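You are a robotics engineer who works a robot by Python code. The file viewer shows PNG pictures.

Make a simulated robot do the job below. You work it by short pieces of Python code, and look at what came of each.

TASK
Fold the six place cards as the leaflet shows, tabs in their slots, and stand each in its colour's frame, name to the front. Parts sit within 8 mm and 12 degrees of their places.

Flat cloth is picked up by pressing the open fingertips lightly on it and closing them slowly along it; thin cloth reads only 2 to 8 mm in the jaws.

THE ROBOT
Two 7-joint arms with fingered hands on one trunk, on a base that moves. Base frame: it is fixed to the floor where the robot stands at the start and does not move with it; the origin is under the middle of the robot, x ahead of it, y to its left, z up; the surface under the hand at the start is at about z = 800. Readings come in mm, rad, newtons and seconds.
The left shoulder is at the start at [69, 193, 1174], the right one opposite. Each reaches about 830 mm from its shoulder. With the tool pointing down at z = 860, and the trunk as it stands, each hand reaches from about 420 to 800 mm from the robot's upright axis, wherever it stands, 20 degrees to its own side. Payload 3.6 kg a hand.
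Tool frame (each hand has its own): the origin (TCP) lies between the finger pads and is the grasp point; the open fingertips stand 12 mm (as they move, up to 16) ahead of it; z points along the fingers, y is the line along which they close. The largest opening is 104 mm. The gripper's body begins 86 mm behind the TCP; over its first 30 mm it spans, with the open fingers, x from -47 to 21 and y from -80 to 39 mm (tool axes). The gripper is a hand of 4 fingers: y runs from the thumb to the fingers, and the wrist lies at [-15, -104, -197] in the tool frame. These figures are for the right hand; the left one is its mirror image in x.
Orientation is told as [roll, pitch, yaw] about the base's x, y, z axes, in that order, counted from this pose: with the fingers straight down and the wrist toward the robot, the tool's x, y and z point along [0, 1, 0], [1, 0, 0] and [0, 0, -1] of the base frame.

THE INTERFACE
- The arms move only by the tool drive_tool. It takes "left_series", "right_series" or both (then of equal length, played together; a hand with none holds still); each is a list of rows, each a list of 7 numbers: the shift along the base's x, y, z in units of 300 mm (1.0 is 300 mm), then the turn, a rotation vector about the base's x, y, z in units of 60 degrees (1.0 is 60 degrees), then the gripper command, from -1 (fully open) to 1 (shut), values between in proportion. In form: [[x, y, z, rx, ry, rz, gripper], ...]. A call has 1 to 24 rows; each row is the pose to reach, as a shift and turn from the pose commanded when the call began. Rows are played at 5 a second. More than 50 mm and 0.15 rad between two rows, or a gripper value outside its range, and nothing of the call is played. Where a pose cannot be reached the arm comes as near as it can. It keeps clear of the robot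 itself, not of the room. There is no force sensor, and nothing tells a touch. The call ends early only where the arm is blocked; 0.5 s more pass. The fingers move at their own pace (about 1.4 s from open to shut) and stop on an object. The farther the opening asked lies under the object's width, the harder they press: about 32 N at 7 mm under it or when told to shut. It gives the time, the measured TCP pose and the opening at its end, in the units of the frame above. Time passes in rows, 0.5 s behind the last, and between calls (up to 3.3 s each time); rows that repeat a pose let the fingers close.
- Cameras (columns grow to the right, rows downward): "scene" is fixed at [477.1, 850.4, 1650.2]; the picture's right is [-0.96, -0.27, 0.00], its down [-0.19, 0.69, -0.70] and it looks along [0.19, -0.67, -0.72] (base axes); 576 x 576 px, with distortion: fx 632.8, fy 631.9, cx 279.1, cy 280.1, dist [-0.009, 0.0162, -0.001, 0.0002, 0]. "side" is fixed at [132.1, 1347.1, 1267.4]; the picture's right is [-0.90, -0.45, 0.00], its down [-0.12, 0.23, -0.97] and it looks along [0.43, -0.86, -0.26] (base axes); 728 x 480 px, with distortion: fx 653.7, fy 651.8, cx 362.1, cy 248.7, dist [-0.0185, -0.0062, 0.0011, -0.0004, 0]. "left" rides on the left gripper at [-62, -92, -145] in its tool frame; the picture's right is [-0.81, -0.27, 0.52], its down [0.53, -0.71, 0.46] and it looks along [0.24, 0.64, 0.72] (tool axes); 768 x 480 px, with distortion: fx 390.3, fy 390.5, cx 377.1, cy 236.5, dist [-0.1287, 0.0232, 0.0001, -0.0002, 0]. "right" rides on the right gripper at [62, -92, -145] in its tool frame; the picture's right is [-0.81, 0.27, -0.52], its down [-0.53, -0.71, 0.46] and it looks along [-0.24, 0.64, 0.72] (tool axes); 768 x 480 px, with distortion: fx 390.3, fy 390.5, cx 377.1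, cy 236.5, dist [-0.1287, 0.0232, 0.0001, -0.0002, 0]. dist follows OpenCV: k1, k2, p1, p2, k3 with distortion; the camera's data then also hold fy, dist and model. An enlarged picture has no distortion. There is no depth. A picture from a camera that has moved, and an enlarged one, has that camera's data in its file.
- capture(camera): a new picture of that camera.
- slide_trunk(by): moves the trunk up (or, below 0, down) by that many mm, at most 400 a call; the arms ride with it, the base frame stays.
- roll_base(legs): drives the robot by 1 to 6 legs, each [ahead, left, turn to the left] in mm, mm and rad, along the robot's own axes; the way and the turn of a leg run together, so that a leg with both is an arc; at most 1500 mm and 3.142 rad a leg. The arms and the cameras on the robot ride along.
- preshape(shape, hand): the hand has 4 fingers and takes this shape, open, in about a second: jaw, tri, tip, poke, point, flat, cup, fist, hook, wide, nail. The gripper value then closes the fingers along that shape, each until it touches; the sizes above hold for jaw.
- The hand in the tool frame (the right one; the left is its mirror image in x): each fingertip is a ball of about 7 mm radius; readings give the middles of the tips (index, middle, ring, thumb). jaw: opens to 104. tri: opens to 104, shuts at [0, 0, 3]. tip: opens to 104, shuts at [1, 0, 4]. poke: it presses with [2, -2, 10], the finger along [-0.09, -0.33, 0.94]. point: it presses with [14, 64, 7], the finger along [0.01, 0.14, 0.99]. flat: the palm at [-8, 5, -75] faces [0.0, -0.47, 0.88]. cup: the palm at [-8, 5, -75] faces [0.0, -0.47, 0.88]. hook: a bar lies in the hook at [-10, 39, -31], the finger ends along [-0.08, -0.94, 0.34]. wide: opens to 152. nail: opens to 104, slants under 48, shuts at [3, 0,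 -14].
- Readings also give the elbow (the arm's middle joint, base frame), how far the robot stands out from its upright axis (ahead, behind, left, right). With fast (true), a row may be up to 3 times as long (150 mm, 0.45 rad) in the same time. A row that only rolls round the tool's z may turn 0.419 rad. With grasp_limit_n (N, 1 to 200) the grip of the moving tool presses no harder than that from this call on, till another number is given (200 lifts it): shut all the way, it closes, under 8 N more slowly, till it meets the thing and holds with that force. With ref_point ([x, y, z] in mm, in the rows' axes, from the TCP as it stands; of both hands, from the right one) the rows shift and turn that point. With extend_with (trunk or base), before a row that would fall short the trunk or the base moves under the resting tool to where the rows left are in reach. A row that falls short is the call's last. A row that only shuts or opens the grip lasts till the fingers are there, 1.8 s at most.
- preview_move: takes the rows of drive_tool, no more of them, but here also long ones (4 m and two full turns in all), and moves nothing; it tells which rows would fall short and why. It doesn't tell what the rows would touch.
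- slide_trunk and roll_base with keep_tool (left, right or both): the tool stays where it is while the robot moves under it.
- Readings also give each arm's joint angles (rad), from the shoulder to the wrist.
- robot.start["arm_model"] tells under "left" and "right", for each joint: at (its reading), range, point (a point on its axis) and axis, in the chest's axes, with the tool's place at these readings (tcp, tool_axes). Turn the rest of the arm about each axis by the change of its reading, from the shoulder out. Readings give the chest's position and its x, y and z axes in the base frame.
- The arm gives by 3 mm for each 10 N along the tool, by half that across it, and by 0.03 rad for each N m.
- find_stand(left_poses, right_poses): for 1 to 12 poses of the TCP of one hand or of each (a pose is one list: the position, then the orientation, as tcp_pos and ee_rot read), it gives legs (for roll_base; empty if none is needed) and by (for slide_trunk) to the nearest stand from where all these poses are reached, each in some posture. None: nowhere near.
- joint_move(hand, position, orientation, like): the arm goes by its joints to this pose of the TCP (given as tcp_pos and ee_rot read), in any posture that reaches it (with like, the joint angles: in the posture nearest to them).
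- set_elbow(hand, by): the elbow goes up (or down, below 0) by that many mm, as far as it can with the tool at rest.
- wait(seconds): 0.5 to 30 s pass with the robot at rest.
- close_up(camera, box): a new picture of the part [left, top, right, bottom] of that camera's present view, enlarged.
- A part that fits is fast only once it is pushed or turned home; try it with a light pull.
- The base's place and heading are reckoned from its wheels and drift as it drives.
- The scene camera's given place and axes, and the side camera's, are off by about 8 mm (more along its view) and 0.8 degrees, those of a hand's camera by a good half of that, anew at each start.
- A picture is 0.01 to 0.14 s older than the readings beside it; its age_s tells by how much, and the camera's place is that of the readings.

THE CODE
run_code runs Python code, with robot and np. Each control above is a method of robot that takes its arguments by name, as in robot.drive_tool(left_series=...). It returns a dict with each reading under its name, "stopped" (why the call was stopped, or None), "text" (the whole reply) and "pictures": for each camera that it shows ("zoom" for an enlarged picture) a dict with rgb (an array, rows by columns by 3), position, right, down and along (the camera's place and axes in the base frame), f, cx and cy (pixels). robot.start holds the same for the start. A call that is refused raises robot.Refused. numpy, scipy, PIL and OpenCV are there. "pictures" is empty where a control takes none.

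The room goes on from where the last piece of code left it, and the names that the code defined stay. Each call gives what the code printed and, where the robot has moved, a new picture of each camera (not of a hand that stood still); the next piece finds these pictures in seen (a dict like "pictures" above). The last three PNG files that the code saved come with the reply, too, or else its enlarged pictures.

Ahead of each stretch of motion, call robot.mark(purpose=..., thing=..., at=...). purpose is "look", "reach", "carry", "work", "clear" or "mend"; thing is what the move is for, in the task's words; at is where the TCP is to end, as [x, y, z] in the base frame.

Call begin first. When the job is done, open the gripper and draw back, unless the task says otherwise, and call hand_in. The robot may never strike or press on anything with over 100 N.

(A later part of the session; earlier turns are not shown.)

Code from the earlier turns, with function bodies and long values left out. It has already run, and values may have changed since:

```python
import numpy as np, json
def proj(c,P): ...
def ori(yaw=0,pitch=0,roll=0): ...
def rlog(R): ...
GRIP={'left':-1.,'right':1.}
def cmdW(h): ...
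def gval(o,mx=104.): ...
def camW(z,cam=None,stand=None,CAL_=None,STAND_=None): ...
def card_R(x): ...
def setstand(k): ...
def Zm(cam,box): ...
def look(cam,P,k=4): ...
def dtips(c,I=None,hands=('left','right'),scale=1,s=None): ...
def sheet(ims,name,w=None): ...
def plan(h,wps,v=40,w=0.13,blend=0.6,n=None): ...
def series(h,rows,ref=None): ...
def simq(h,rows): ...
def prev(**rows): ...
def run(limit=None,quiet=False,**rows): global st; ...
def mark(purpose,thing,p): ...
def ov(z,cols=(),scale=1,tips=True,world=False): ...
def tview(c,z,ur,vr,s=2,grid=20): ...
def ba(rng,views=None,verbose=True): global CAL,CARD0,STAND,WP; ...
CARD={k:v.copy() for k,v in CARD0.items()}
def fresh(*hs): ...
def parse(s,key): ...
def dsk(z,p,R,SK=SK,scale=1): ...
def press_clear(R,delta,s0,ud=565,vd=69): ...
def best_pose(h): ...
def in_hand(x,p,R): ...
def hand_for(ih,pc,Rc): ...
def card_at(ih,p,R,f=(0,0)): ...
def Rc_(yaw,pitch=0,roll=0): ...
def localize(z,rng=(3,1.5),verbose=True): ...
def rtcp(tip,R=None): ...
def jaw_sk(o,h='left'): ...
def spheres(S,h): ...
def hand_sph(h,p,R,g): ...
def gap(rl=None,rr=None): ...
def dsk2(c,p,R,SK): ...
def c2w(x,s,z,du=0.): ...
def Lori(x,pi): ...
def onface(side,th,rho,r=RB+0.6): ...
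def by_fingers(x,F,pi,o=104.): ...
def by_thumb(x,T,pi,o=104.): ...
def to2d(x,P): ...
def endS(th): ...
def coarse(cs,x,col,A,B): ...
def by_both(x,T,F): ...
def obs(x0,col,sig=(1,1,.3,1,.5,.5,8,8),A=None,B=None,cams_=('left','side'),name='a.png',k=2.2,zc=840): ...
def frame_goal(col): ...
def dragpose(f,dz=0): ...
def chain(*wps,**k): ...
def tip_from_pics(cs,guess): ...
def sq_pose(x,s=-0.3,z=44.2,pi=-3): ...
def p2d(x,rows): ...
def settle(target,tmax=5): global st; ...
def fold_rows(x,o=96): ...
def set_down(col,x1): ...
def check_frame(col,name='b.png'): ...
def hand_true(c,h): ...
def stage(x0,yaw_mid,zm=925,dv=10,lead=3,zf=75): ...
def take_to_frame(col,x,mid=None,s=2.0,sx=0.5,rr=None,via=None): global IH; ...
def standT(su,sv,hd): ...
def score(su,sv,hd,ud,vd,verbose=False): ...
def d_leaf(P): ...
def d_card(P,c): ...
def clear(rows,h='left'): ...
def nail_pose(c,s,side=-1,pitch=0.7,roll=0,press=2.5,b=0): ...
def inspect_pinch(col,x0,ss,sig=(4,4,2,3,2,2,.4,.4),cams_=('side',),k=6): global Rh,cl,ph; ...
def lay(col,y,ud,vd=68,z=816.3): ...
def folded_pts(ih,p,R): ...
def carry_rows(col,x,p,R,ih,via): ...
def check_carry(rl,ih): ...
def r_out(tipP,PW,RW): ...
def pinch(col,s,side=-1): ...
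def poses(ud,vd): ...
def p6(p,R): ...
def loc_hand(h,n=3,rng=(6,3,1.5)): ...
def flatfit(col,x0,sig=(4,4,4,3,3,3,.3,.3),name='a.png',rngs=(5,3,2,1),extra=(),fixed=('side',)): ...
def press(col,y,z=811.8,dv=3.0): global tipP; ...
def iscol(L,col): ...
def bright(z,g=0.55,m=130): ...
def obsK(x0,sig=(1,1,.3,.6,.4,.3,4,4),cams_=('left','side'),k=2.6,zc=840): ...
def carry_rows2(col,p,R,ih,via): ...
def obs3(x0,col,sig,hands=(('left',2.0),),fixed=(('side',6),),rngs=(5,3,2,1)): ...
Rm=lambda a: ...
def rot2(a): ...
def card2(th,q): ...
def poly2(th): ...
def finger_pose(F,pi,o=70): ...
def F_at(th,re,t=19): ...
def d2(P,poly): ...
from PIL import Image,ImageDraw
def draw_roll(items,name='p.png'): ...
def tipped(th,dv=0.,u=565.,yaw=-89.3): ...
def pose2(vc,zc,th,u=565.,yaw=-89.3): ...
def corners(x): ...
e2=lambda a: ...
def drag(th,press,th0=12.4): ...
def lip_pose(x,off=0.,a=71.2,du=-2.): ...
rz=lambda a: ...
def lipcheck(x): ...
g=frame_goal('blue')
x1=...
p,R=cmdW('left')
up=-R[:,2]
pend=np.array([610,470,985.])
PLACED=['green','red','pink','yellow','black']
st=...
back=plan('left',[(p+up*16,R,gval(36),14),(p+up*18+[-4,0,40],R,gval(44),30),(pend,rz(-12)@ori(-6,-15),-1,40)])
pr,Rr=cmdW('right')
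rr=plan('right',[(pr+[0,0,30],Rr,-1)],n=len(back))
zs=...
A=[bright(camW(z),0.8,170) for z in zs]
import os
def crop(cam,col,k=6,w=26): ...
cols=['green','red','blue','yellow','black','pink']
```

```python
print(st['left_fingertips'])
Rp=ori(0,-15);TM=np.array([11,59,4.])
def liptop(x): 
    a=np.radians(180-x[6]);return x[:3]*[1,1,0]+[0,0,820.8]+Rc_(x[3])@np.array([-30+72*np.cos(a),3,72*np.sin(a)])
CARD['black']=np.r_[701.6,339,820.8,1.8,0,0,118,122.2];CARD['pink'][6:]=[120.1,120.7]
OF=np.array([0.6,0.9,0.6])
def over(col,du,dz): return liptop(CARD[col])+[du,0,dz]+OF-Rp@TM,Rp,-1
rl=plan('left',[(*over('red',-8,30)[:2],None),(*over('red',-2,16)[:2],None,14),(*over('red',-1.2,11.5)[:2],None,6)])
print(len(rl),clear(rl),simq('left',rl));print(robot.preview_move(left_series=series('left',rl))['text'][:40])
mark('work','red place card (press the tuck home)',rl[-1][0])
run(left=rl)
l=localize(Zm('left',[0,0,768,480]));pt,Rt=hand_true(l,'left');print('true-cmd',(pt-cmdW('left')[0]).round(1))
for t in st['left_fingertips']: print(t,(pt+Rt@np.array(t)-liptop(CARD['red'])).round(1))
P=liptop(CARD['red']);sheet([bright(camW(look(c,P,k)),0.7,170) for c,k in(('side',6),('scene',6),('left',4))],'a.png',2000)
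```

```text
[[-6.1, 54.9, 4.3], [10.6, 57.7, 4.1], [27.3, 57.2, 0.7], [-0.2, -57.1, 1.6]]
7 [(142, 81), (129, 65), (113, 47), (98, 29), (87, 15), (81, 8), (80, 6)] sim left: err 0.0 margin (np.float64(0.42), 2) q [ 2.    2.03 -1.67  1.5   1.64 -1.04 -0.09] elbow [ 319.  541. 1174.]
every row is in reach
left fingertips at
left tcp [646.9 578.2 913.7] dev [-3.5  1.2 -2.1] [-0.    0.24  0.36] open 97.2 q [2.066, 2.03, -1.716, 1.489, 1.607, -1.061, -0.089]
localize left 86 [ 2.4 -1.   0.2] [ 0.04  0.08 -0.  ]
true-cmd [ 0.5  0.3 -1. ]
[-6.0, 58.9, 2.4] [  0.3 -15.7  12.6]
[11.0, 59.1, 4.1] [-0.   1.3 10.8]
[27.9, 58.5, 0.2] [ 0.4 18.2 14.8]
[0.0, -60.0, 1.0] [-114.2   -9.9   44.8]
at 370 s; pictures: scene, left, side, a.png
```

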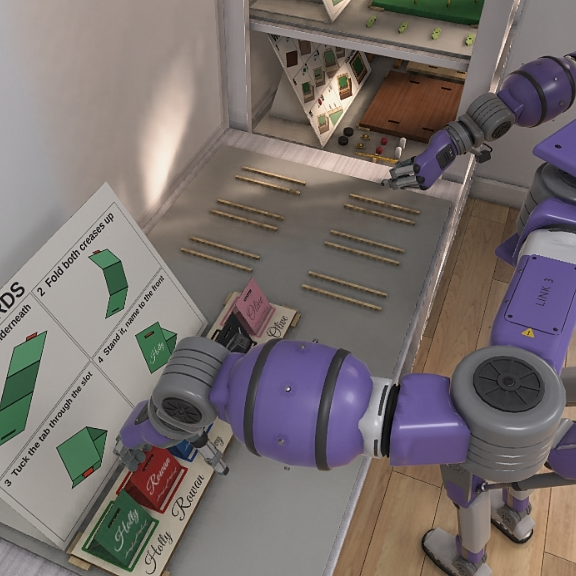

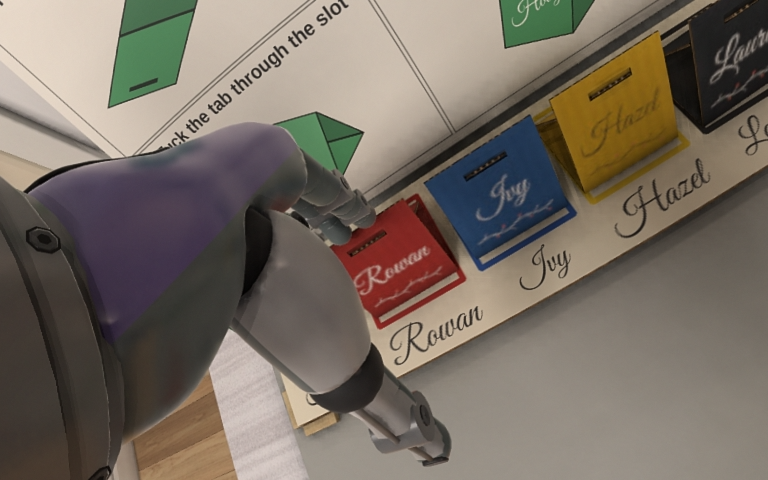

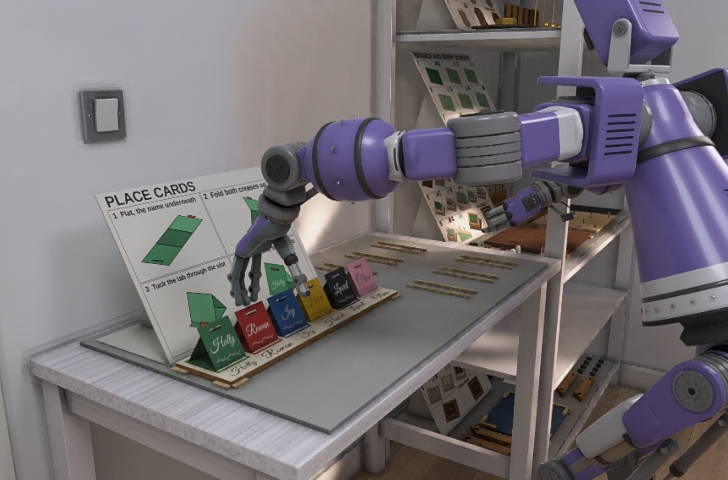

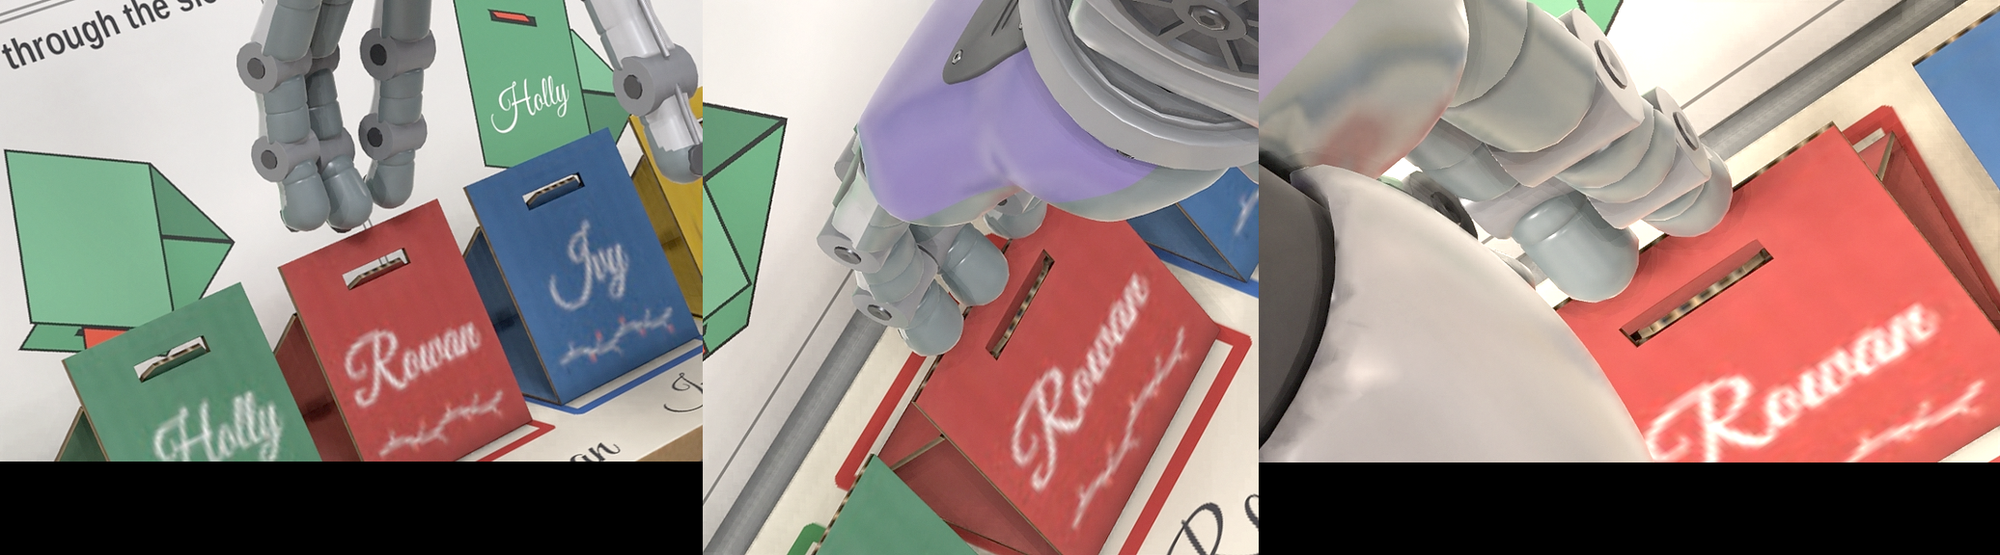

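```python
p,R=cmdW('left')
run(left=[(p+[du,0,dz],R,-1) for du,dz in((-1,-1.3),(-0.2,-2.5),(0.8,-3.7),(1.8,-4.8))]);print(st['left_fingertips'])
def fitp(col):
    x0=CARD[col].copy();x0[2]=820.7;x0[4:6]=0;x0[6:]=[119.3,121.3]
    x=obs3(x0,col,(3,3,.2,3,.2,.2,3,3),hands=(('left',2.5),),fixed=(('side',6),('scene',6)),rngs=(4,3,2,1));print('off',(x[:2]-frame_goal(col)[:2]).round(1));return x
xr=fitp('red');P=liptop(CARD['red']);sheet([bright(camW(look(c,P-[0,0,10],k)),0.7,170) for c,k in(('side',8),('scene',8),('left',5))],'b.png',2000)
```

```text
left tcp [649.2 576.4 910.2] dev [-3.  -0.5 -0.8] [-0.11  0.13  0.33] open 97.0 q [2.066, 2.023, -1.73, 1.485, 1.609, -1.045, -0.086]
[[-6.0, 58.9, 2.4], [11.0, 57.8, 3.7], [27.9, 58.5, 0.2], [0.0, -60.0, 1.0]]
localize left 85 [ 3.6  3.8 -0.8] [ 0.14  0.77 -0.01]
red [706.72 584.64 820.73   1.11  -0.02  -0.01 118.27 121.81] n [47, 43, 32] inl 0.81 sd [0.16 0.08 0.11 0.12 0.17 0.11 0.26 0.17]
off [4.1 0.2]
at 376 s; pictures: scene, left, side, a.png, b.png
```

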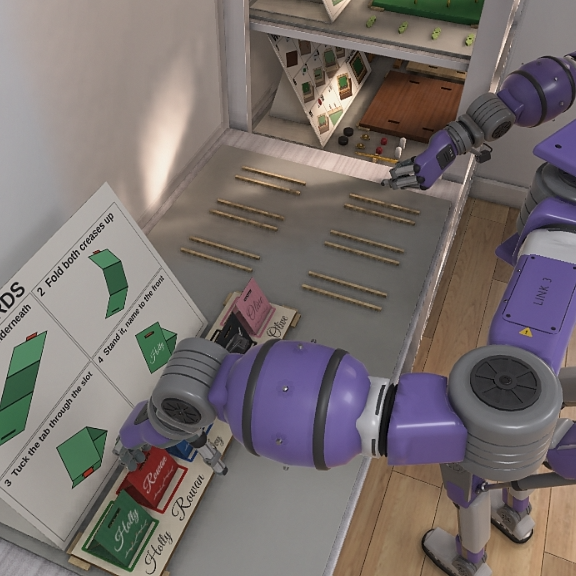

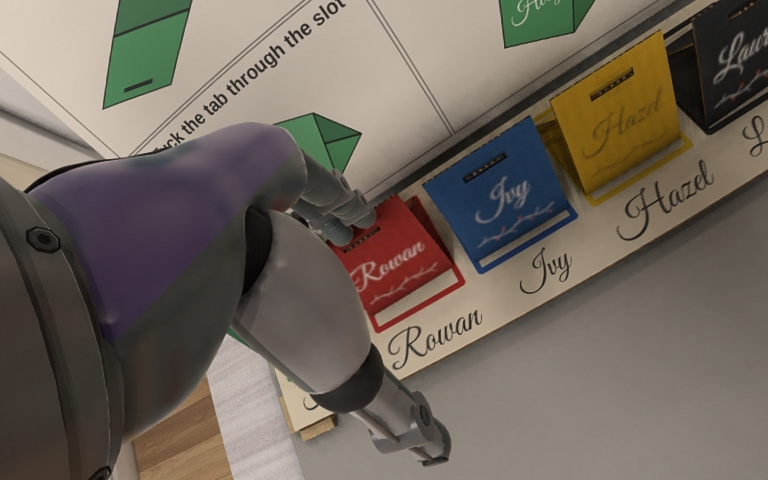

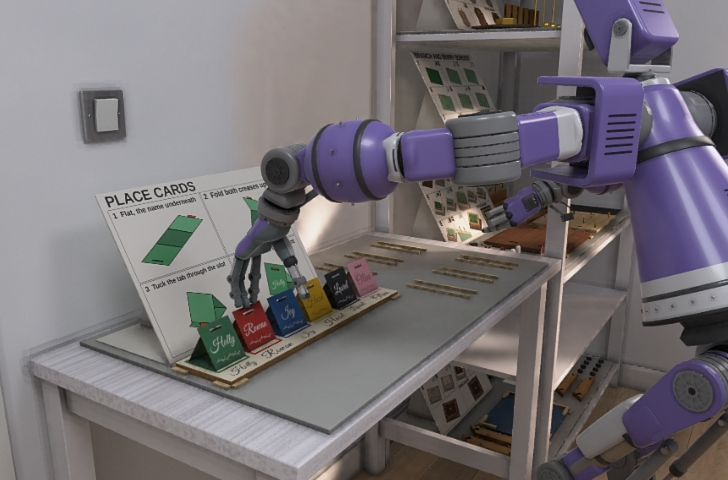

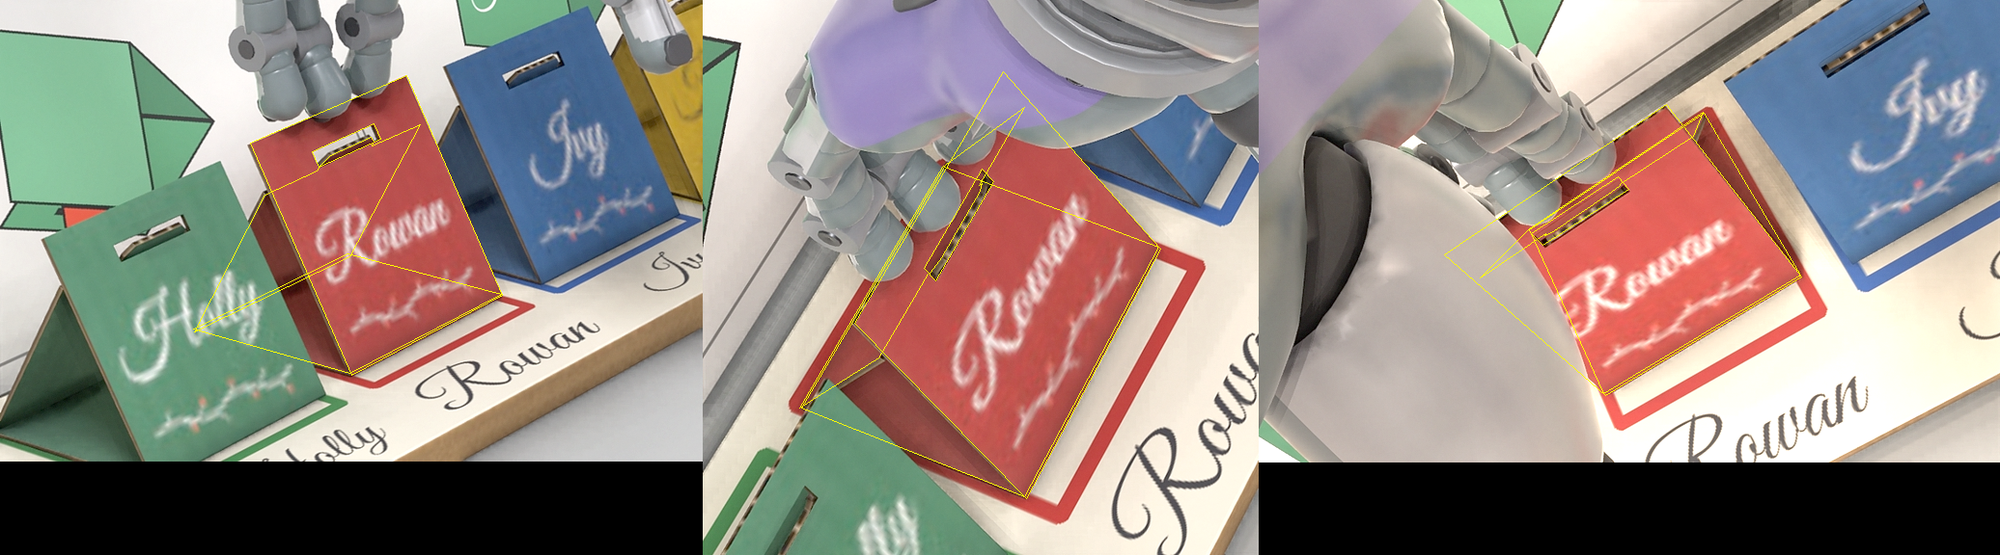

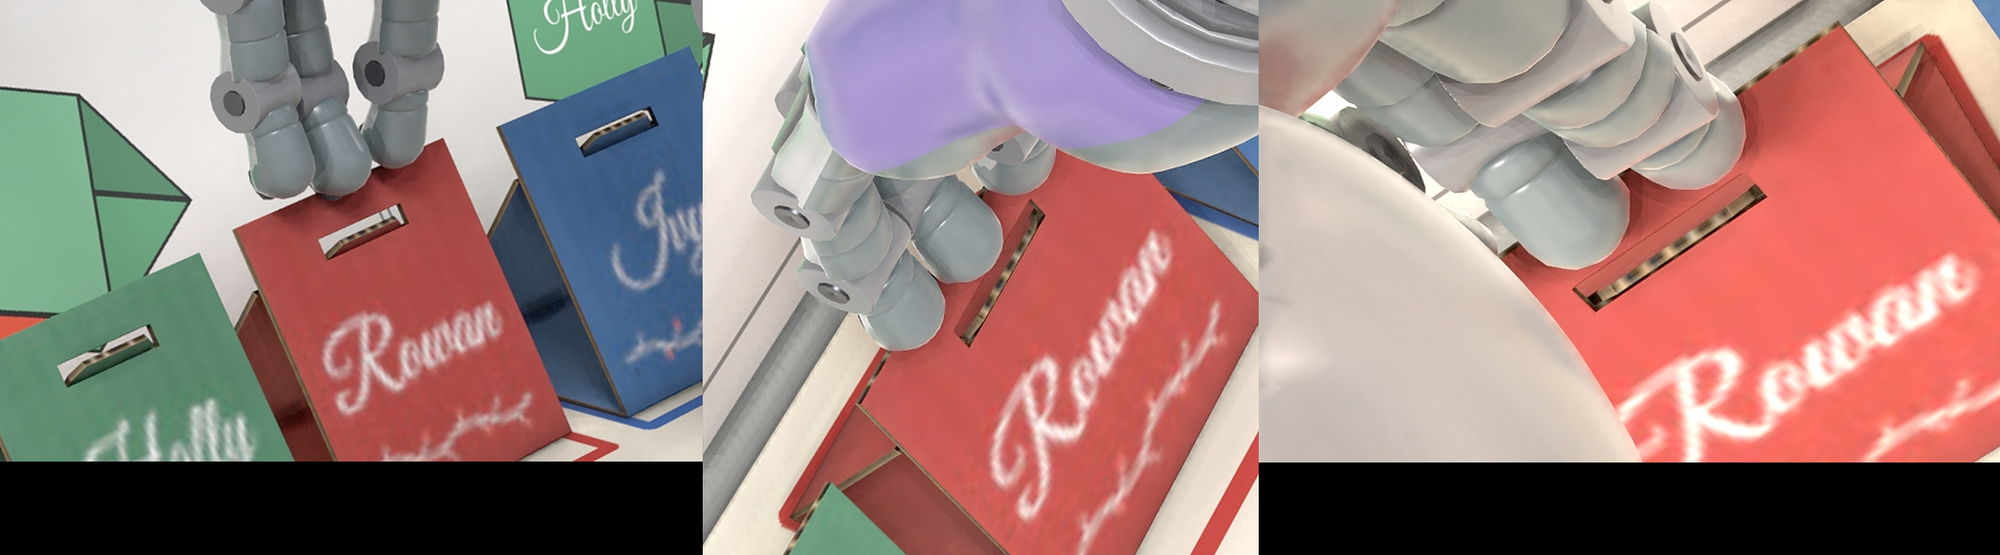

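```python
xr=fitp('red');CARD['red']=xr.copy()
p,R=cmdW('left')
def lip2(x,off=0.,a=71.2,du=-2.,pi=-30):
    Rk=Rc_(x[3]);t=np.radians(180-x[6]);e=np.array([np.cos(t),0,np.sin(t)]);n=np.array([np.sin(t),0,-np.cos(t)])
    return np.r_[x[:2],820.8]+Rk@(np.array([-30,du,0])+a*e+off*n)+OF,Rk@ori(0,pi+(120-x[6]))
OF=np.array([0.2,0.4,0.6])
ph,Rh=lip2(xr,0,100);pg,Rg=lip2(xr,0,71.0)
rl=plan('left',[(p+[0,0,9],R,None,9),(ph,Rh,gval(32),16),(pg,Rg,gval(22),10)])
print(len(rl),clear(rl),simq('left',rl))
for r in rl: o=52*(1-r[2]);print((r[0]+r[1]@[11,7+o/2,4]-liptop(xr)).round(0),(r[0]+r[1]@[0,-8-o/2,3]-liptop(xr)).round(0),round(o))
```

```text
localize left 85 [ 2.8 -0.5  0.3] [0.15 0.13 0.03]
red [709.3  584.35 820.66   0.99  -0.12   0.02 118.26 121.93] n [45, 45, 31] inl 0.81 sd [0.16 0.08 0.14 0.11 0.23 0.1  0.32 0.21]
off [ 6.7 -0. ]
12 [(77, 5), (79, 9), (75, 8), (67, 7), (58, 9), (48, 13), (38, 19), (30, 21), (29, 16), (30, 10), (30, 8), (30, 7)] sim left: err 0.0 margin (np.float64(0.55), 2) q [ 1.88  1.57 -1.7   0.87  1.81 -1.19 -0.26] elbow [ 450.  497. 1167.]
[-5.  1.  9.] [-120.  -10.   41.] 104
[-4.  1. 14.] [-117.  -10.   46.] 102
[ 1.  2. 15.] [-101.  -10.   47.] 92
[ 7.  3. 13.] [-83.  -9.  45.] 80
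[13.  4. 12.] [-64.  -8.  43.] 68
[19.  5. 11.] [-45.  -7.  40.] 56
[26.  6. 11.] [-26.  -6.  37.] 43
[29.  7.  9.] [-13.  -5.  33.] 33
[26.  7.  3.] [-12.  -5.  24.] 29
[20.  7. -5.] [-15.  -5.  15.] 25
[ 15.   7. -11.] [-18.  -5.   8.] 23
[ 14.   7. -12.] [-18.  -5.   6.] 22
at 379 s; pictures: a.png
```

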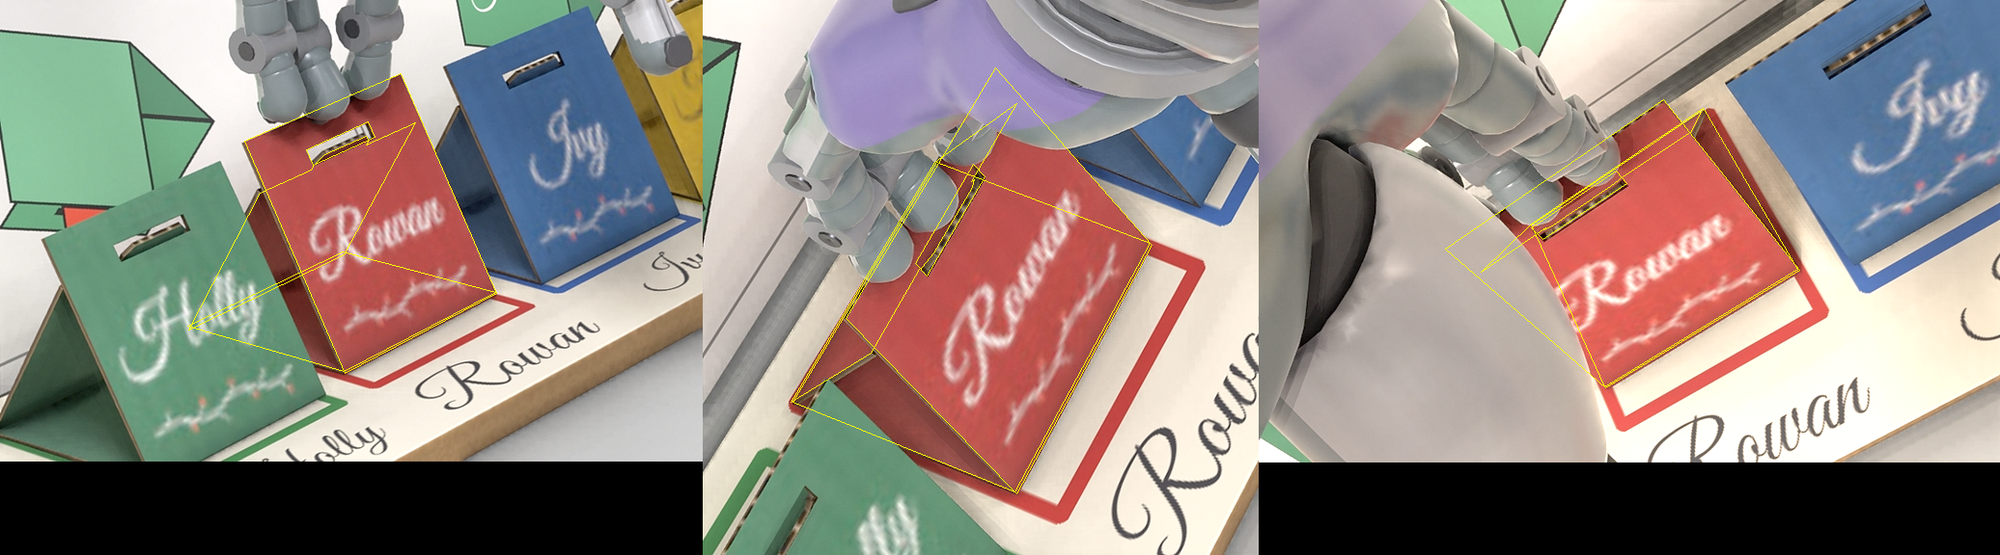

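```python
xr=fitp('red');CARD['red']=xr.copy()
ph,Rh=lip2(xr,0,104);pg,Rg=lip2(xr,0,71.0)
rl=plan('left',[(p+[-1,0,12],R,None,10),(ph,Rh,gval(32),16),(pg,Rg,gval(22),11)])
print(clear(rl))
mark('mend','red place card, pinch its top lip',pg)
run(left=rl)
xr=fitp('red');CARD['red']=xr.copy()
def lipcheck2(x):
    l=localize(Zm('left',[0,0,768,480]));pt,Rt=hand_true(l,'left');pc,Rcm=cmdW('left');print('true-cmd',(pt-pc).round(1),np.degrees(rlog(Rt@Rcm.T)).round(2))
    Rk=card_R(x);t=np.radians(180-x[6]);t2=np.radians(180-x[7])
    for f in st['left_fingertips']:
        q=Rk.T@(pt+Rt@np.array(f)-x[:3]);d=q[[0,2]]-[-30,0]
        print(f,'b',q[1].round(1),'along',(d@[np.cos(t),np.sin(t)]).round(1),'off slot panel',(d@[np.sin(t),-np.cos(t)]).round(1),'off tab face',((q[[0,2]]-[30,0])@[np.sin(t2),np.cos(t2)]).round(1))
lipcheck2(xr)
```

```text
localize left 85 [ 2.9 -0.4  0.2] [0.14 0.15 0.02]
red [709.28 584.36 820.67   1.    -0.1   -0.01 118.23 121.92] n [45, 45, 30] inl 0.81 sd [0.16 0.08 0.13 0.11 0.21 0.1  0.3  0.2 ]
off [ 6.7 -0. ]
[(78, 5), (81, 11), (78, 11), (70, 10), (60, 12), (49, 16), (38, 21), (30, 24), (29, 18), (30, 11), (30, 8), (30, 7)]
left tcp [711.4 582.6 882.2] dev [-1.7 -0.2 -1.8] [0.1  0.13 0.11] open 20.2 q [1.923, 1.578, -1.752, 0.88, 1.81, -1.187, -0.257]
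localize left 108 [ 2.  -1.1 -0.5] [0.18 0.09 0.06]
red [709.19 584.43 820.75   0.88   0.01  -0.12 117.96 121.76] n [45, 53, 43] inl 0.93 sd [0.13 0.07 0.1  0.1  0.16 0.11 0.23 0.17]
off [6.6 0. ]
localize left 107 [ 1.9 -0.9 -0.6] [0.22 0.12 0.04]
true-cmd [ 2.5  0.4 -2. ] [-0.07 -0.21 -0.01]
[-5.9, 14.2, 2.7] b -7.3 along 68.4 off slot panel 17.7 off tab face 17.0
[11.2, 16.8, 4.6] b 9.8 along 66.5 off slot panel 20.3 off tab face 16.6
[26.2, 18.9, 0.7] b 24.8 along 70.4 off slot panel 22.3 off tab face 21.0
[-0.1, -13.9, 2.3] b -1.6 along 68.8 off slot panel -10.4 off tab face 3.2
at 385 s; pictures: scene, left, side, a.png
```

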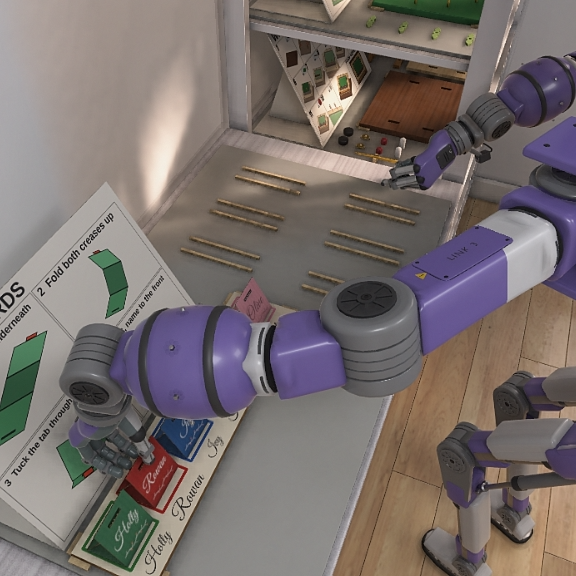

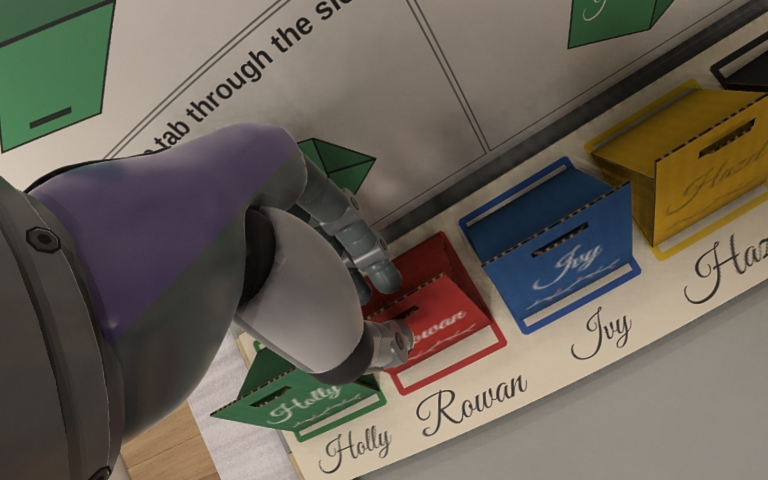

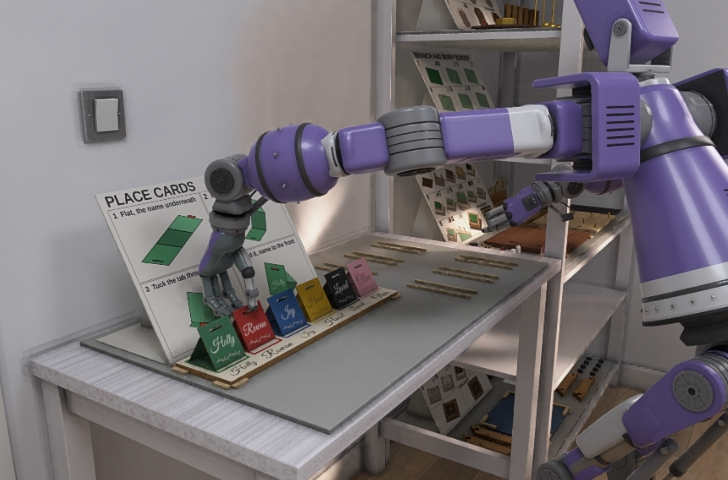

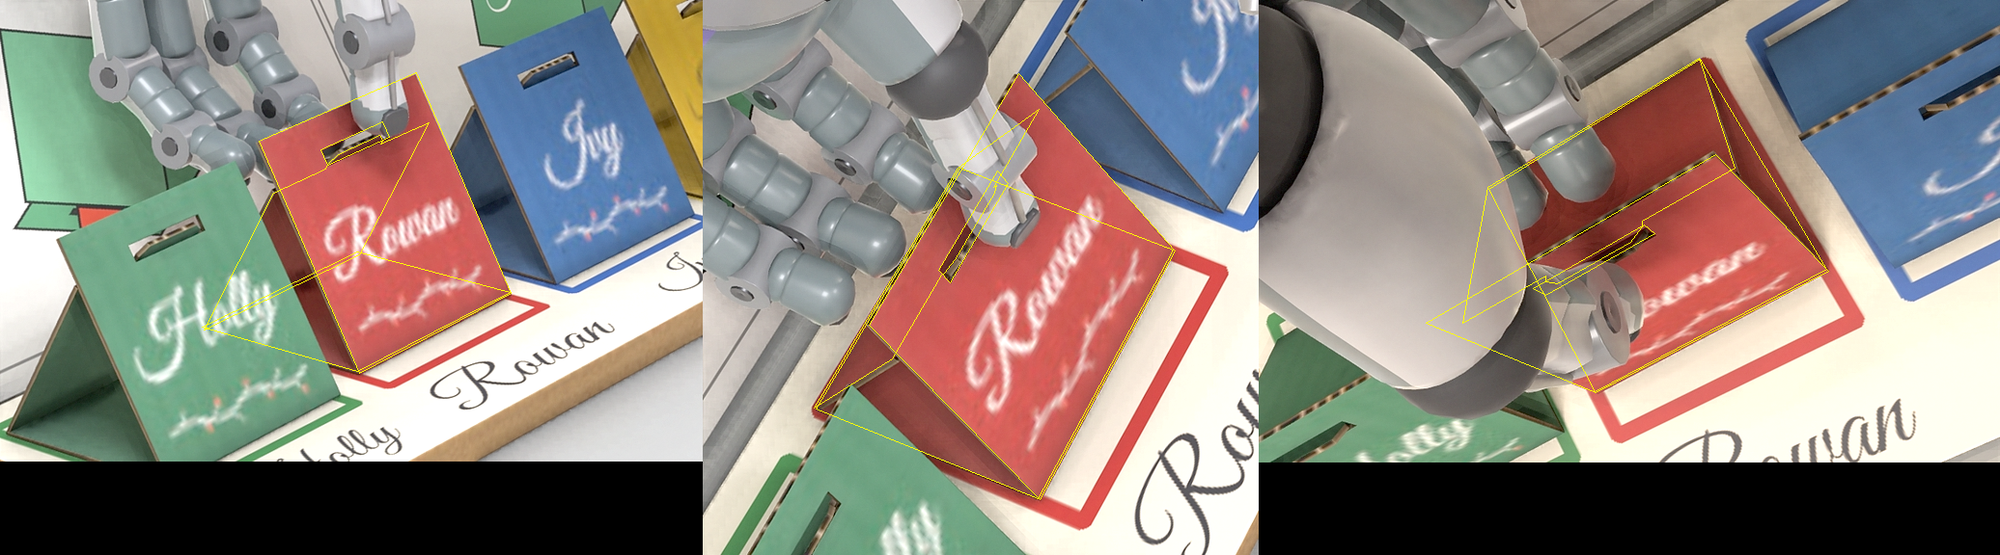

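```python
p,R=cmdW('left');p1=p+R@[0,-3.6,0]
run(left=[(p+R@[0,-2.5,0],R,gval(18)),(p1,R,gval(10)),(p1,R,gval(3)),(p1,R,gval(0))],limit=8)
xr=obs3(CARD['red'],'red',(3,3,1,5,3,2,2,2),hands=(('left',2.5),),fixed=(('side',6),('scene',6)),rngs=(6,4,3,2,1));lipcheck2(xr)
```

```text
left tcp [707.2 582.8 883.9] dev [-2.7  0.  -1.8] [0.1  0.13 0.11] open 0.0 q [1.927, 1.6, -1.744, 0.915, 1.792, -1.19, -0.241]
localize left 112 [ 2.2 -0.5 -0.2] [ 0.09 -0.04 -0.01]
red [702.7  584.99 827.66  12.75 -11.39   1.79 131.54 104.32] n [42, 39, 26] inl 0.72 sd [0.18 0.12 0.22 0.15 0.44 0.19 0.41 0.36]
localize left 112 [ 2.2 -0.6 -0.2] [ 0.08 -0.06  0.  ]
true-cmd [ 1.3 -0.1 -2.2] [ 0.1  -0.23 -0.02]
[-5.4, 6.6, 4.2] b -8.8 along 67.8 off slot panel 6.7 off tab face 1.8
[11.6, 6.2, 2.7] b 7.8 along 70.7 off slot panel 9.6 off tab face 5.7
[27.8, 7.3, 0.3] b 23.2 along 74.4 off slot panel 13.7 off tab face 11.2
[0.1, -7.7, 3.0] b -0.6 along 69.0 off slot panel -6.2 off tab face -4.6
at 387 s; pictures: scene, left, side, a.png
```

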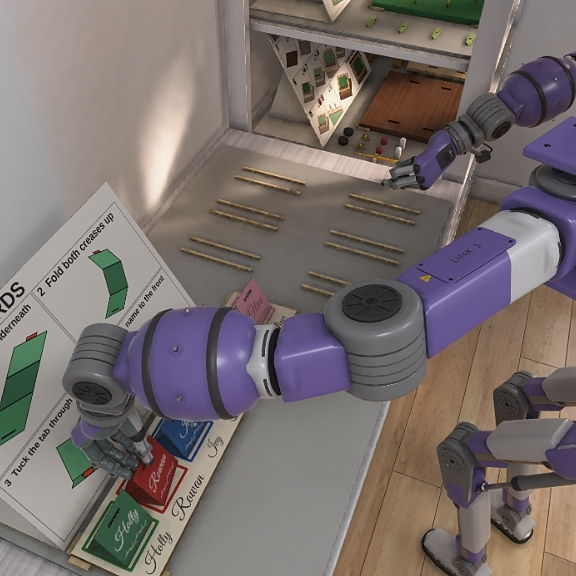

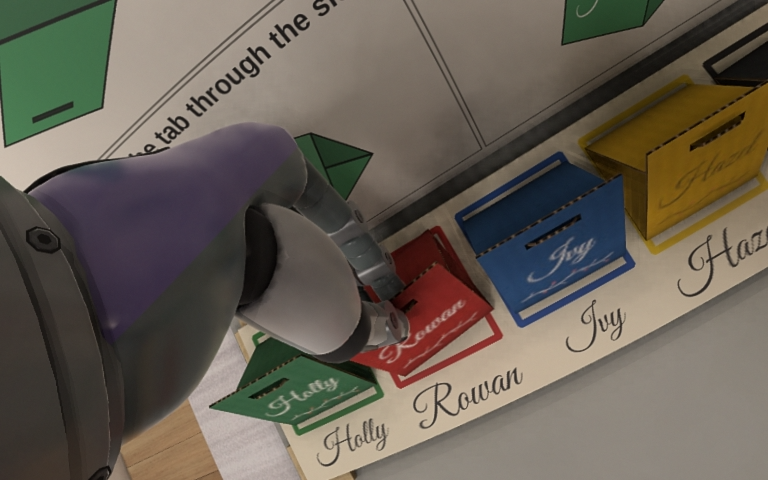

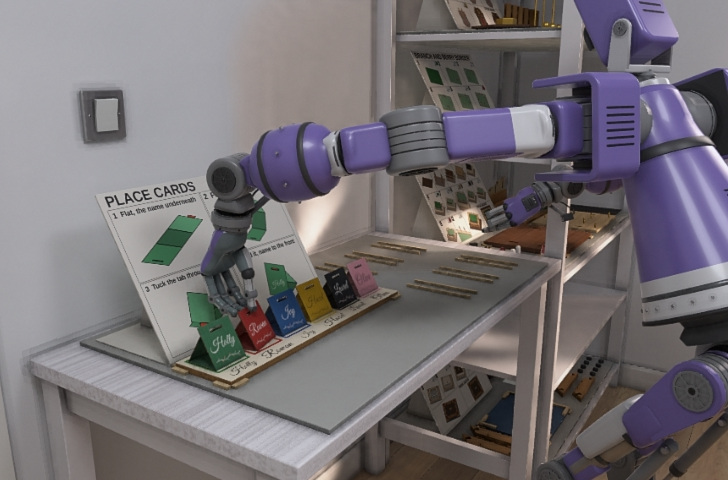

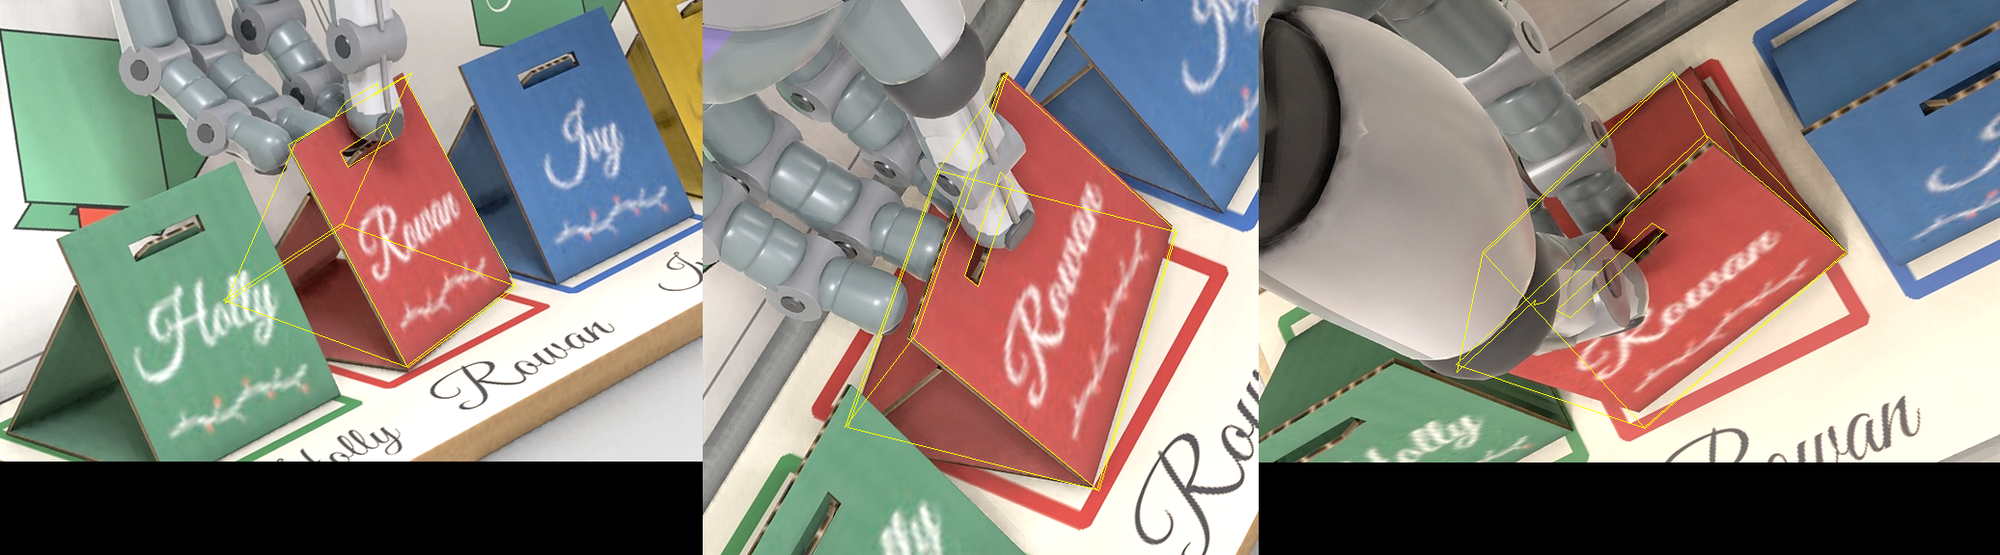

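```python
xr=obs3(np.r_[704,585,821.2,12.5,0,0,118,122],'red',(3,3,.7,3,1,1,1,1),hands=(('left',2.5),),fixed=(('side',6),('scene',6)),rngs=(6,4,3,2,1));lipcheck2(xr)
print([round(float(d_card(folded_pts(in_hand(xr,*cmdW('left')),*cmdW('left')),CARD[k]).min()),1) for k in('green','blue')])
```

```text
localize left 113 [ 2.2 -0.4 -0.1] [ 0.1  -0.03 -0.01]
red [705.81 583.81 820.61  12.57  -0.26   0.34 118.52 122.75] n [46, 44, 41] inl 0.59 sd [0.16 0.08 0.21 0.12 0.39 0.15 0.42 0.29]
localize left 113 [ 2.2 -0.4 -0. ] [ 0.11 -0.03 -0.  ]
true-cmd [ 1.4 -0.1 -2. ] [ 0.06 -0.23 -0.03]
[-5.4, 6.6, 4.2] b -8.0 along 67.6 off slot panel 6.6 off tab face 12.0
[11.6, 6.2, 2.7] b 8.6 along 70.6 off slot panel 9.2 off tab face 15.9
[27.8, 7.3, 0.3] b 24.0 along 74.5 off slot panel 13.2 off tab face 21.2
[0.1, -7.7, 3.0] b -0.2 along 69.3 off slot panel -6.5 off tab face 7.2
[9.3, 12.3]
at 387 s; pictures: a.png
```

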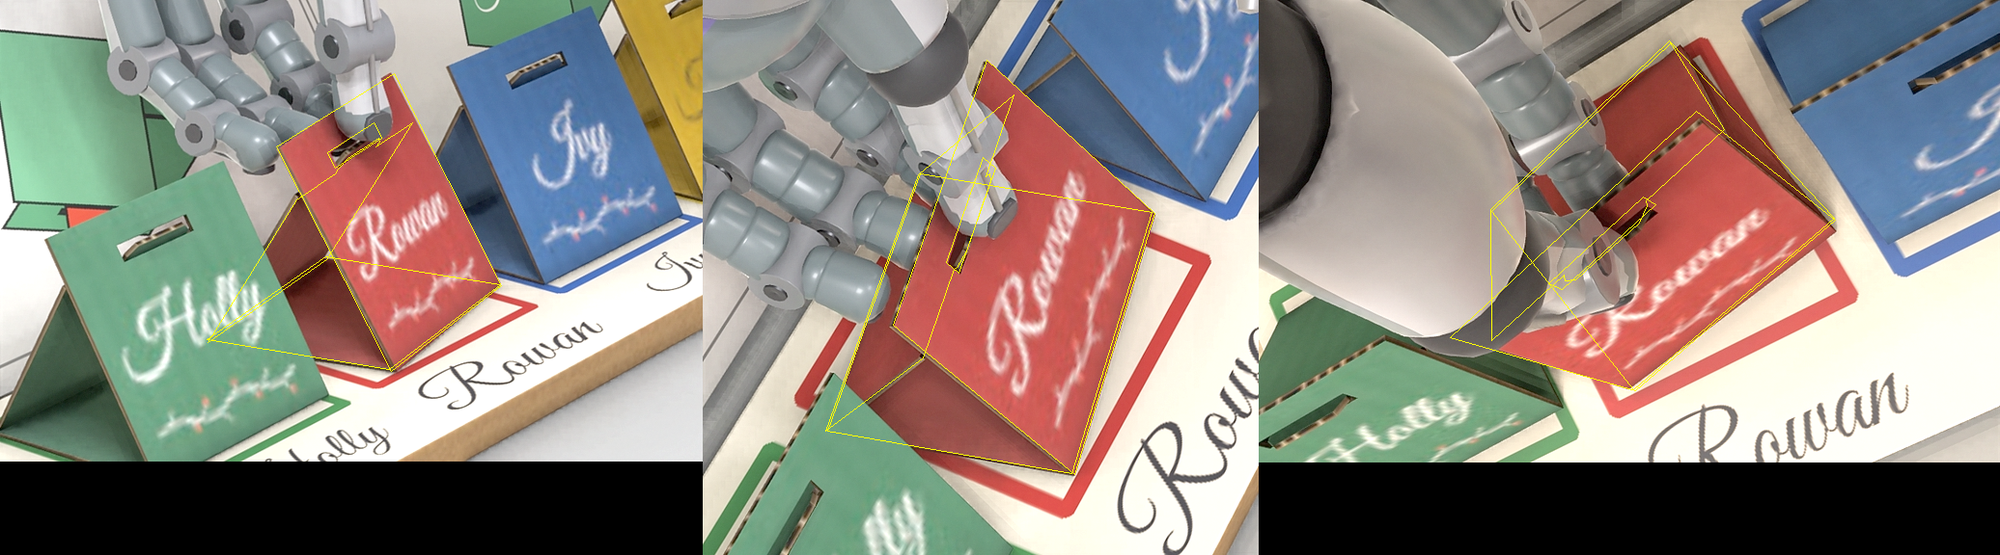

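```python
p,R=cmdW('left');ih=in_hand(np.r_[xr[:2],820.8,xr[3],0,0],p,R);gr=frame_goal('red')
pf,Rf=hand_for(ih,gr+[-1.5,0,0],Rc_(0.3))
rl=plan('left',[(*hand_for(ih,(xr[:3]+gr)/2+[0,0,2.0],Rc_(7)),None,4),(pf+[0,0,1.2],Rf,None,4),(pf,Rf,None,2)],w=0.2)
print(len(rl),simq('left',rl));PLACED.remove('red');check_carry(rl,ih);PLACED.append('red')
mark('mend','red place card, square it in its frame',pf)
run(left=rl)
xr=obs3(np.r_[gr+[-1.5,0,0.3],0.3,0,0,118,122],'red',(3,3,.7,5,1,1,1,1),hands=(('left',2.5),),fixed=(('side',6),('scene',6)),rngs=(9,6,4,3,2,1));lipcheck2(xr)
```

```text
7 sim left: err 0.0 margin (np.float64(0.8), 6) q [ 1.87  1.6  -1.68  0.92  1.83 -1.2  -0.46] elbow [ 443.  501. 1169.]
7 hand [34 15] card [('green', 9), ('pink', 255), ('yellow', 89), ('black', 171), ('blue', 11)] sim left: err 0.0 margin (np.float64(0.8), 6) q [ 1.87  1.6  -1.68  0.92  1.83 -1.2  -0.46] elbow [ 443.  501. 1169.]
left tcp [700.7 583.1 884.3] dev [-4.2  0.7 -1.4] [ 0.21 -0.26  0.44] open 0.0 q [1.916, 1.62, -1.731, 0.949, 1.817, -1.194, -0.442]
localize left 111 [ 1.2 -0.9 -0. ] [0.29 0.03 0.06]
red [701.22 583.65 820.73  -6.96  -0.13  -0.12 117.95 122.06] n [45, 51, 43] inl 0.85 sd [0.13 0.07 0.19 0.1  0.34 0.11 0.39 0.24]
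localize left 111 [ 1.2 -0.9 -0.1] [0.31 0.03 0.05]
true-cmd [ 0.1 -0.9 -2.2] [-0.12 -0.65  0.33]
[-6.4, 6.3, 4.6] b -8.3 along 66.6 off slot panel 6.7 off tab face 10.2
[11.6, 6.2, 2.7] b 9.6 along 69.1 off slot panel 7.7 off tab face 12.9
[28.3, 7.0, 0.5] b 26.1 along 71.9 off slot panel 9.5 off tab face 16.2
[-1.2, -5.9, 3.1] b -2.4 along 68.3 off slot panel -5.1 off tab face 5.7
at 389 s; pictures: scene, left, side, a.png
```

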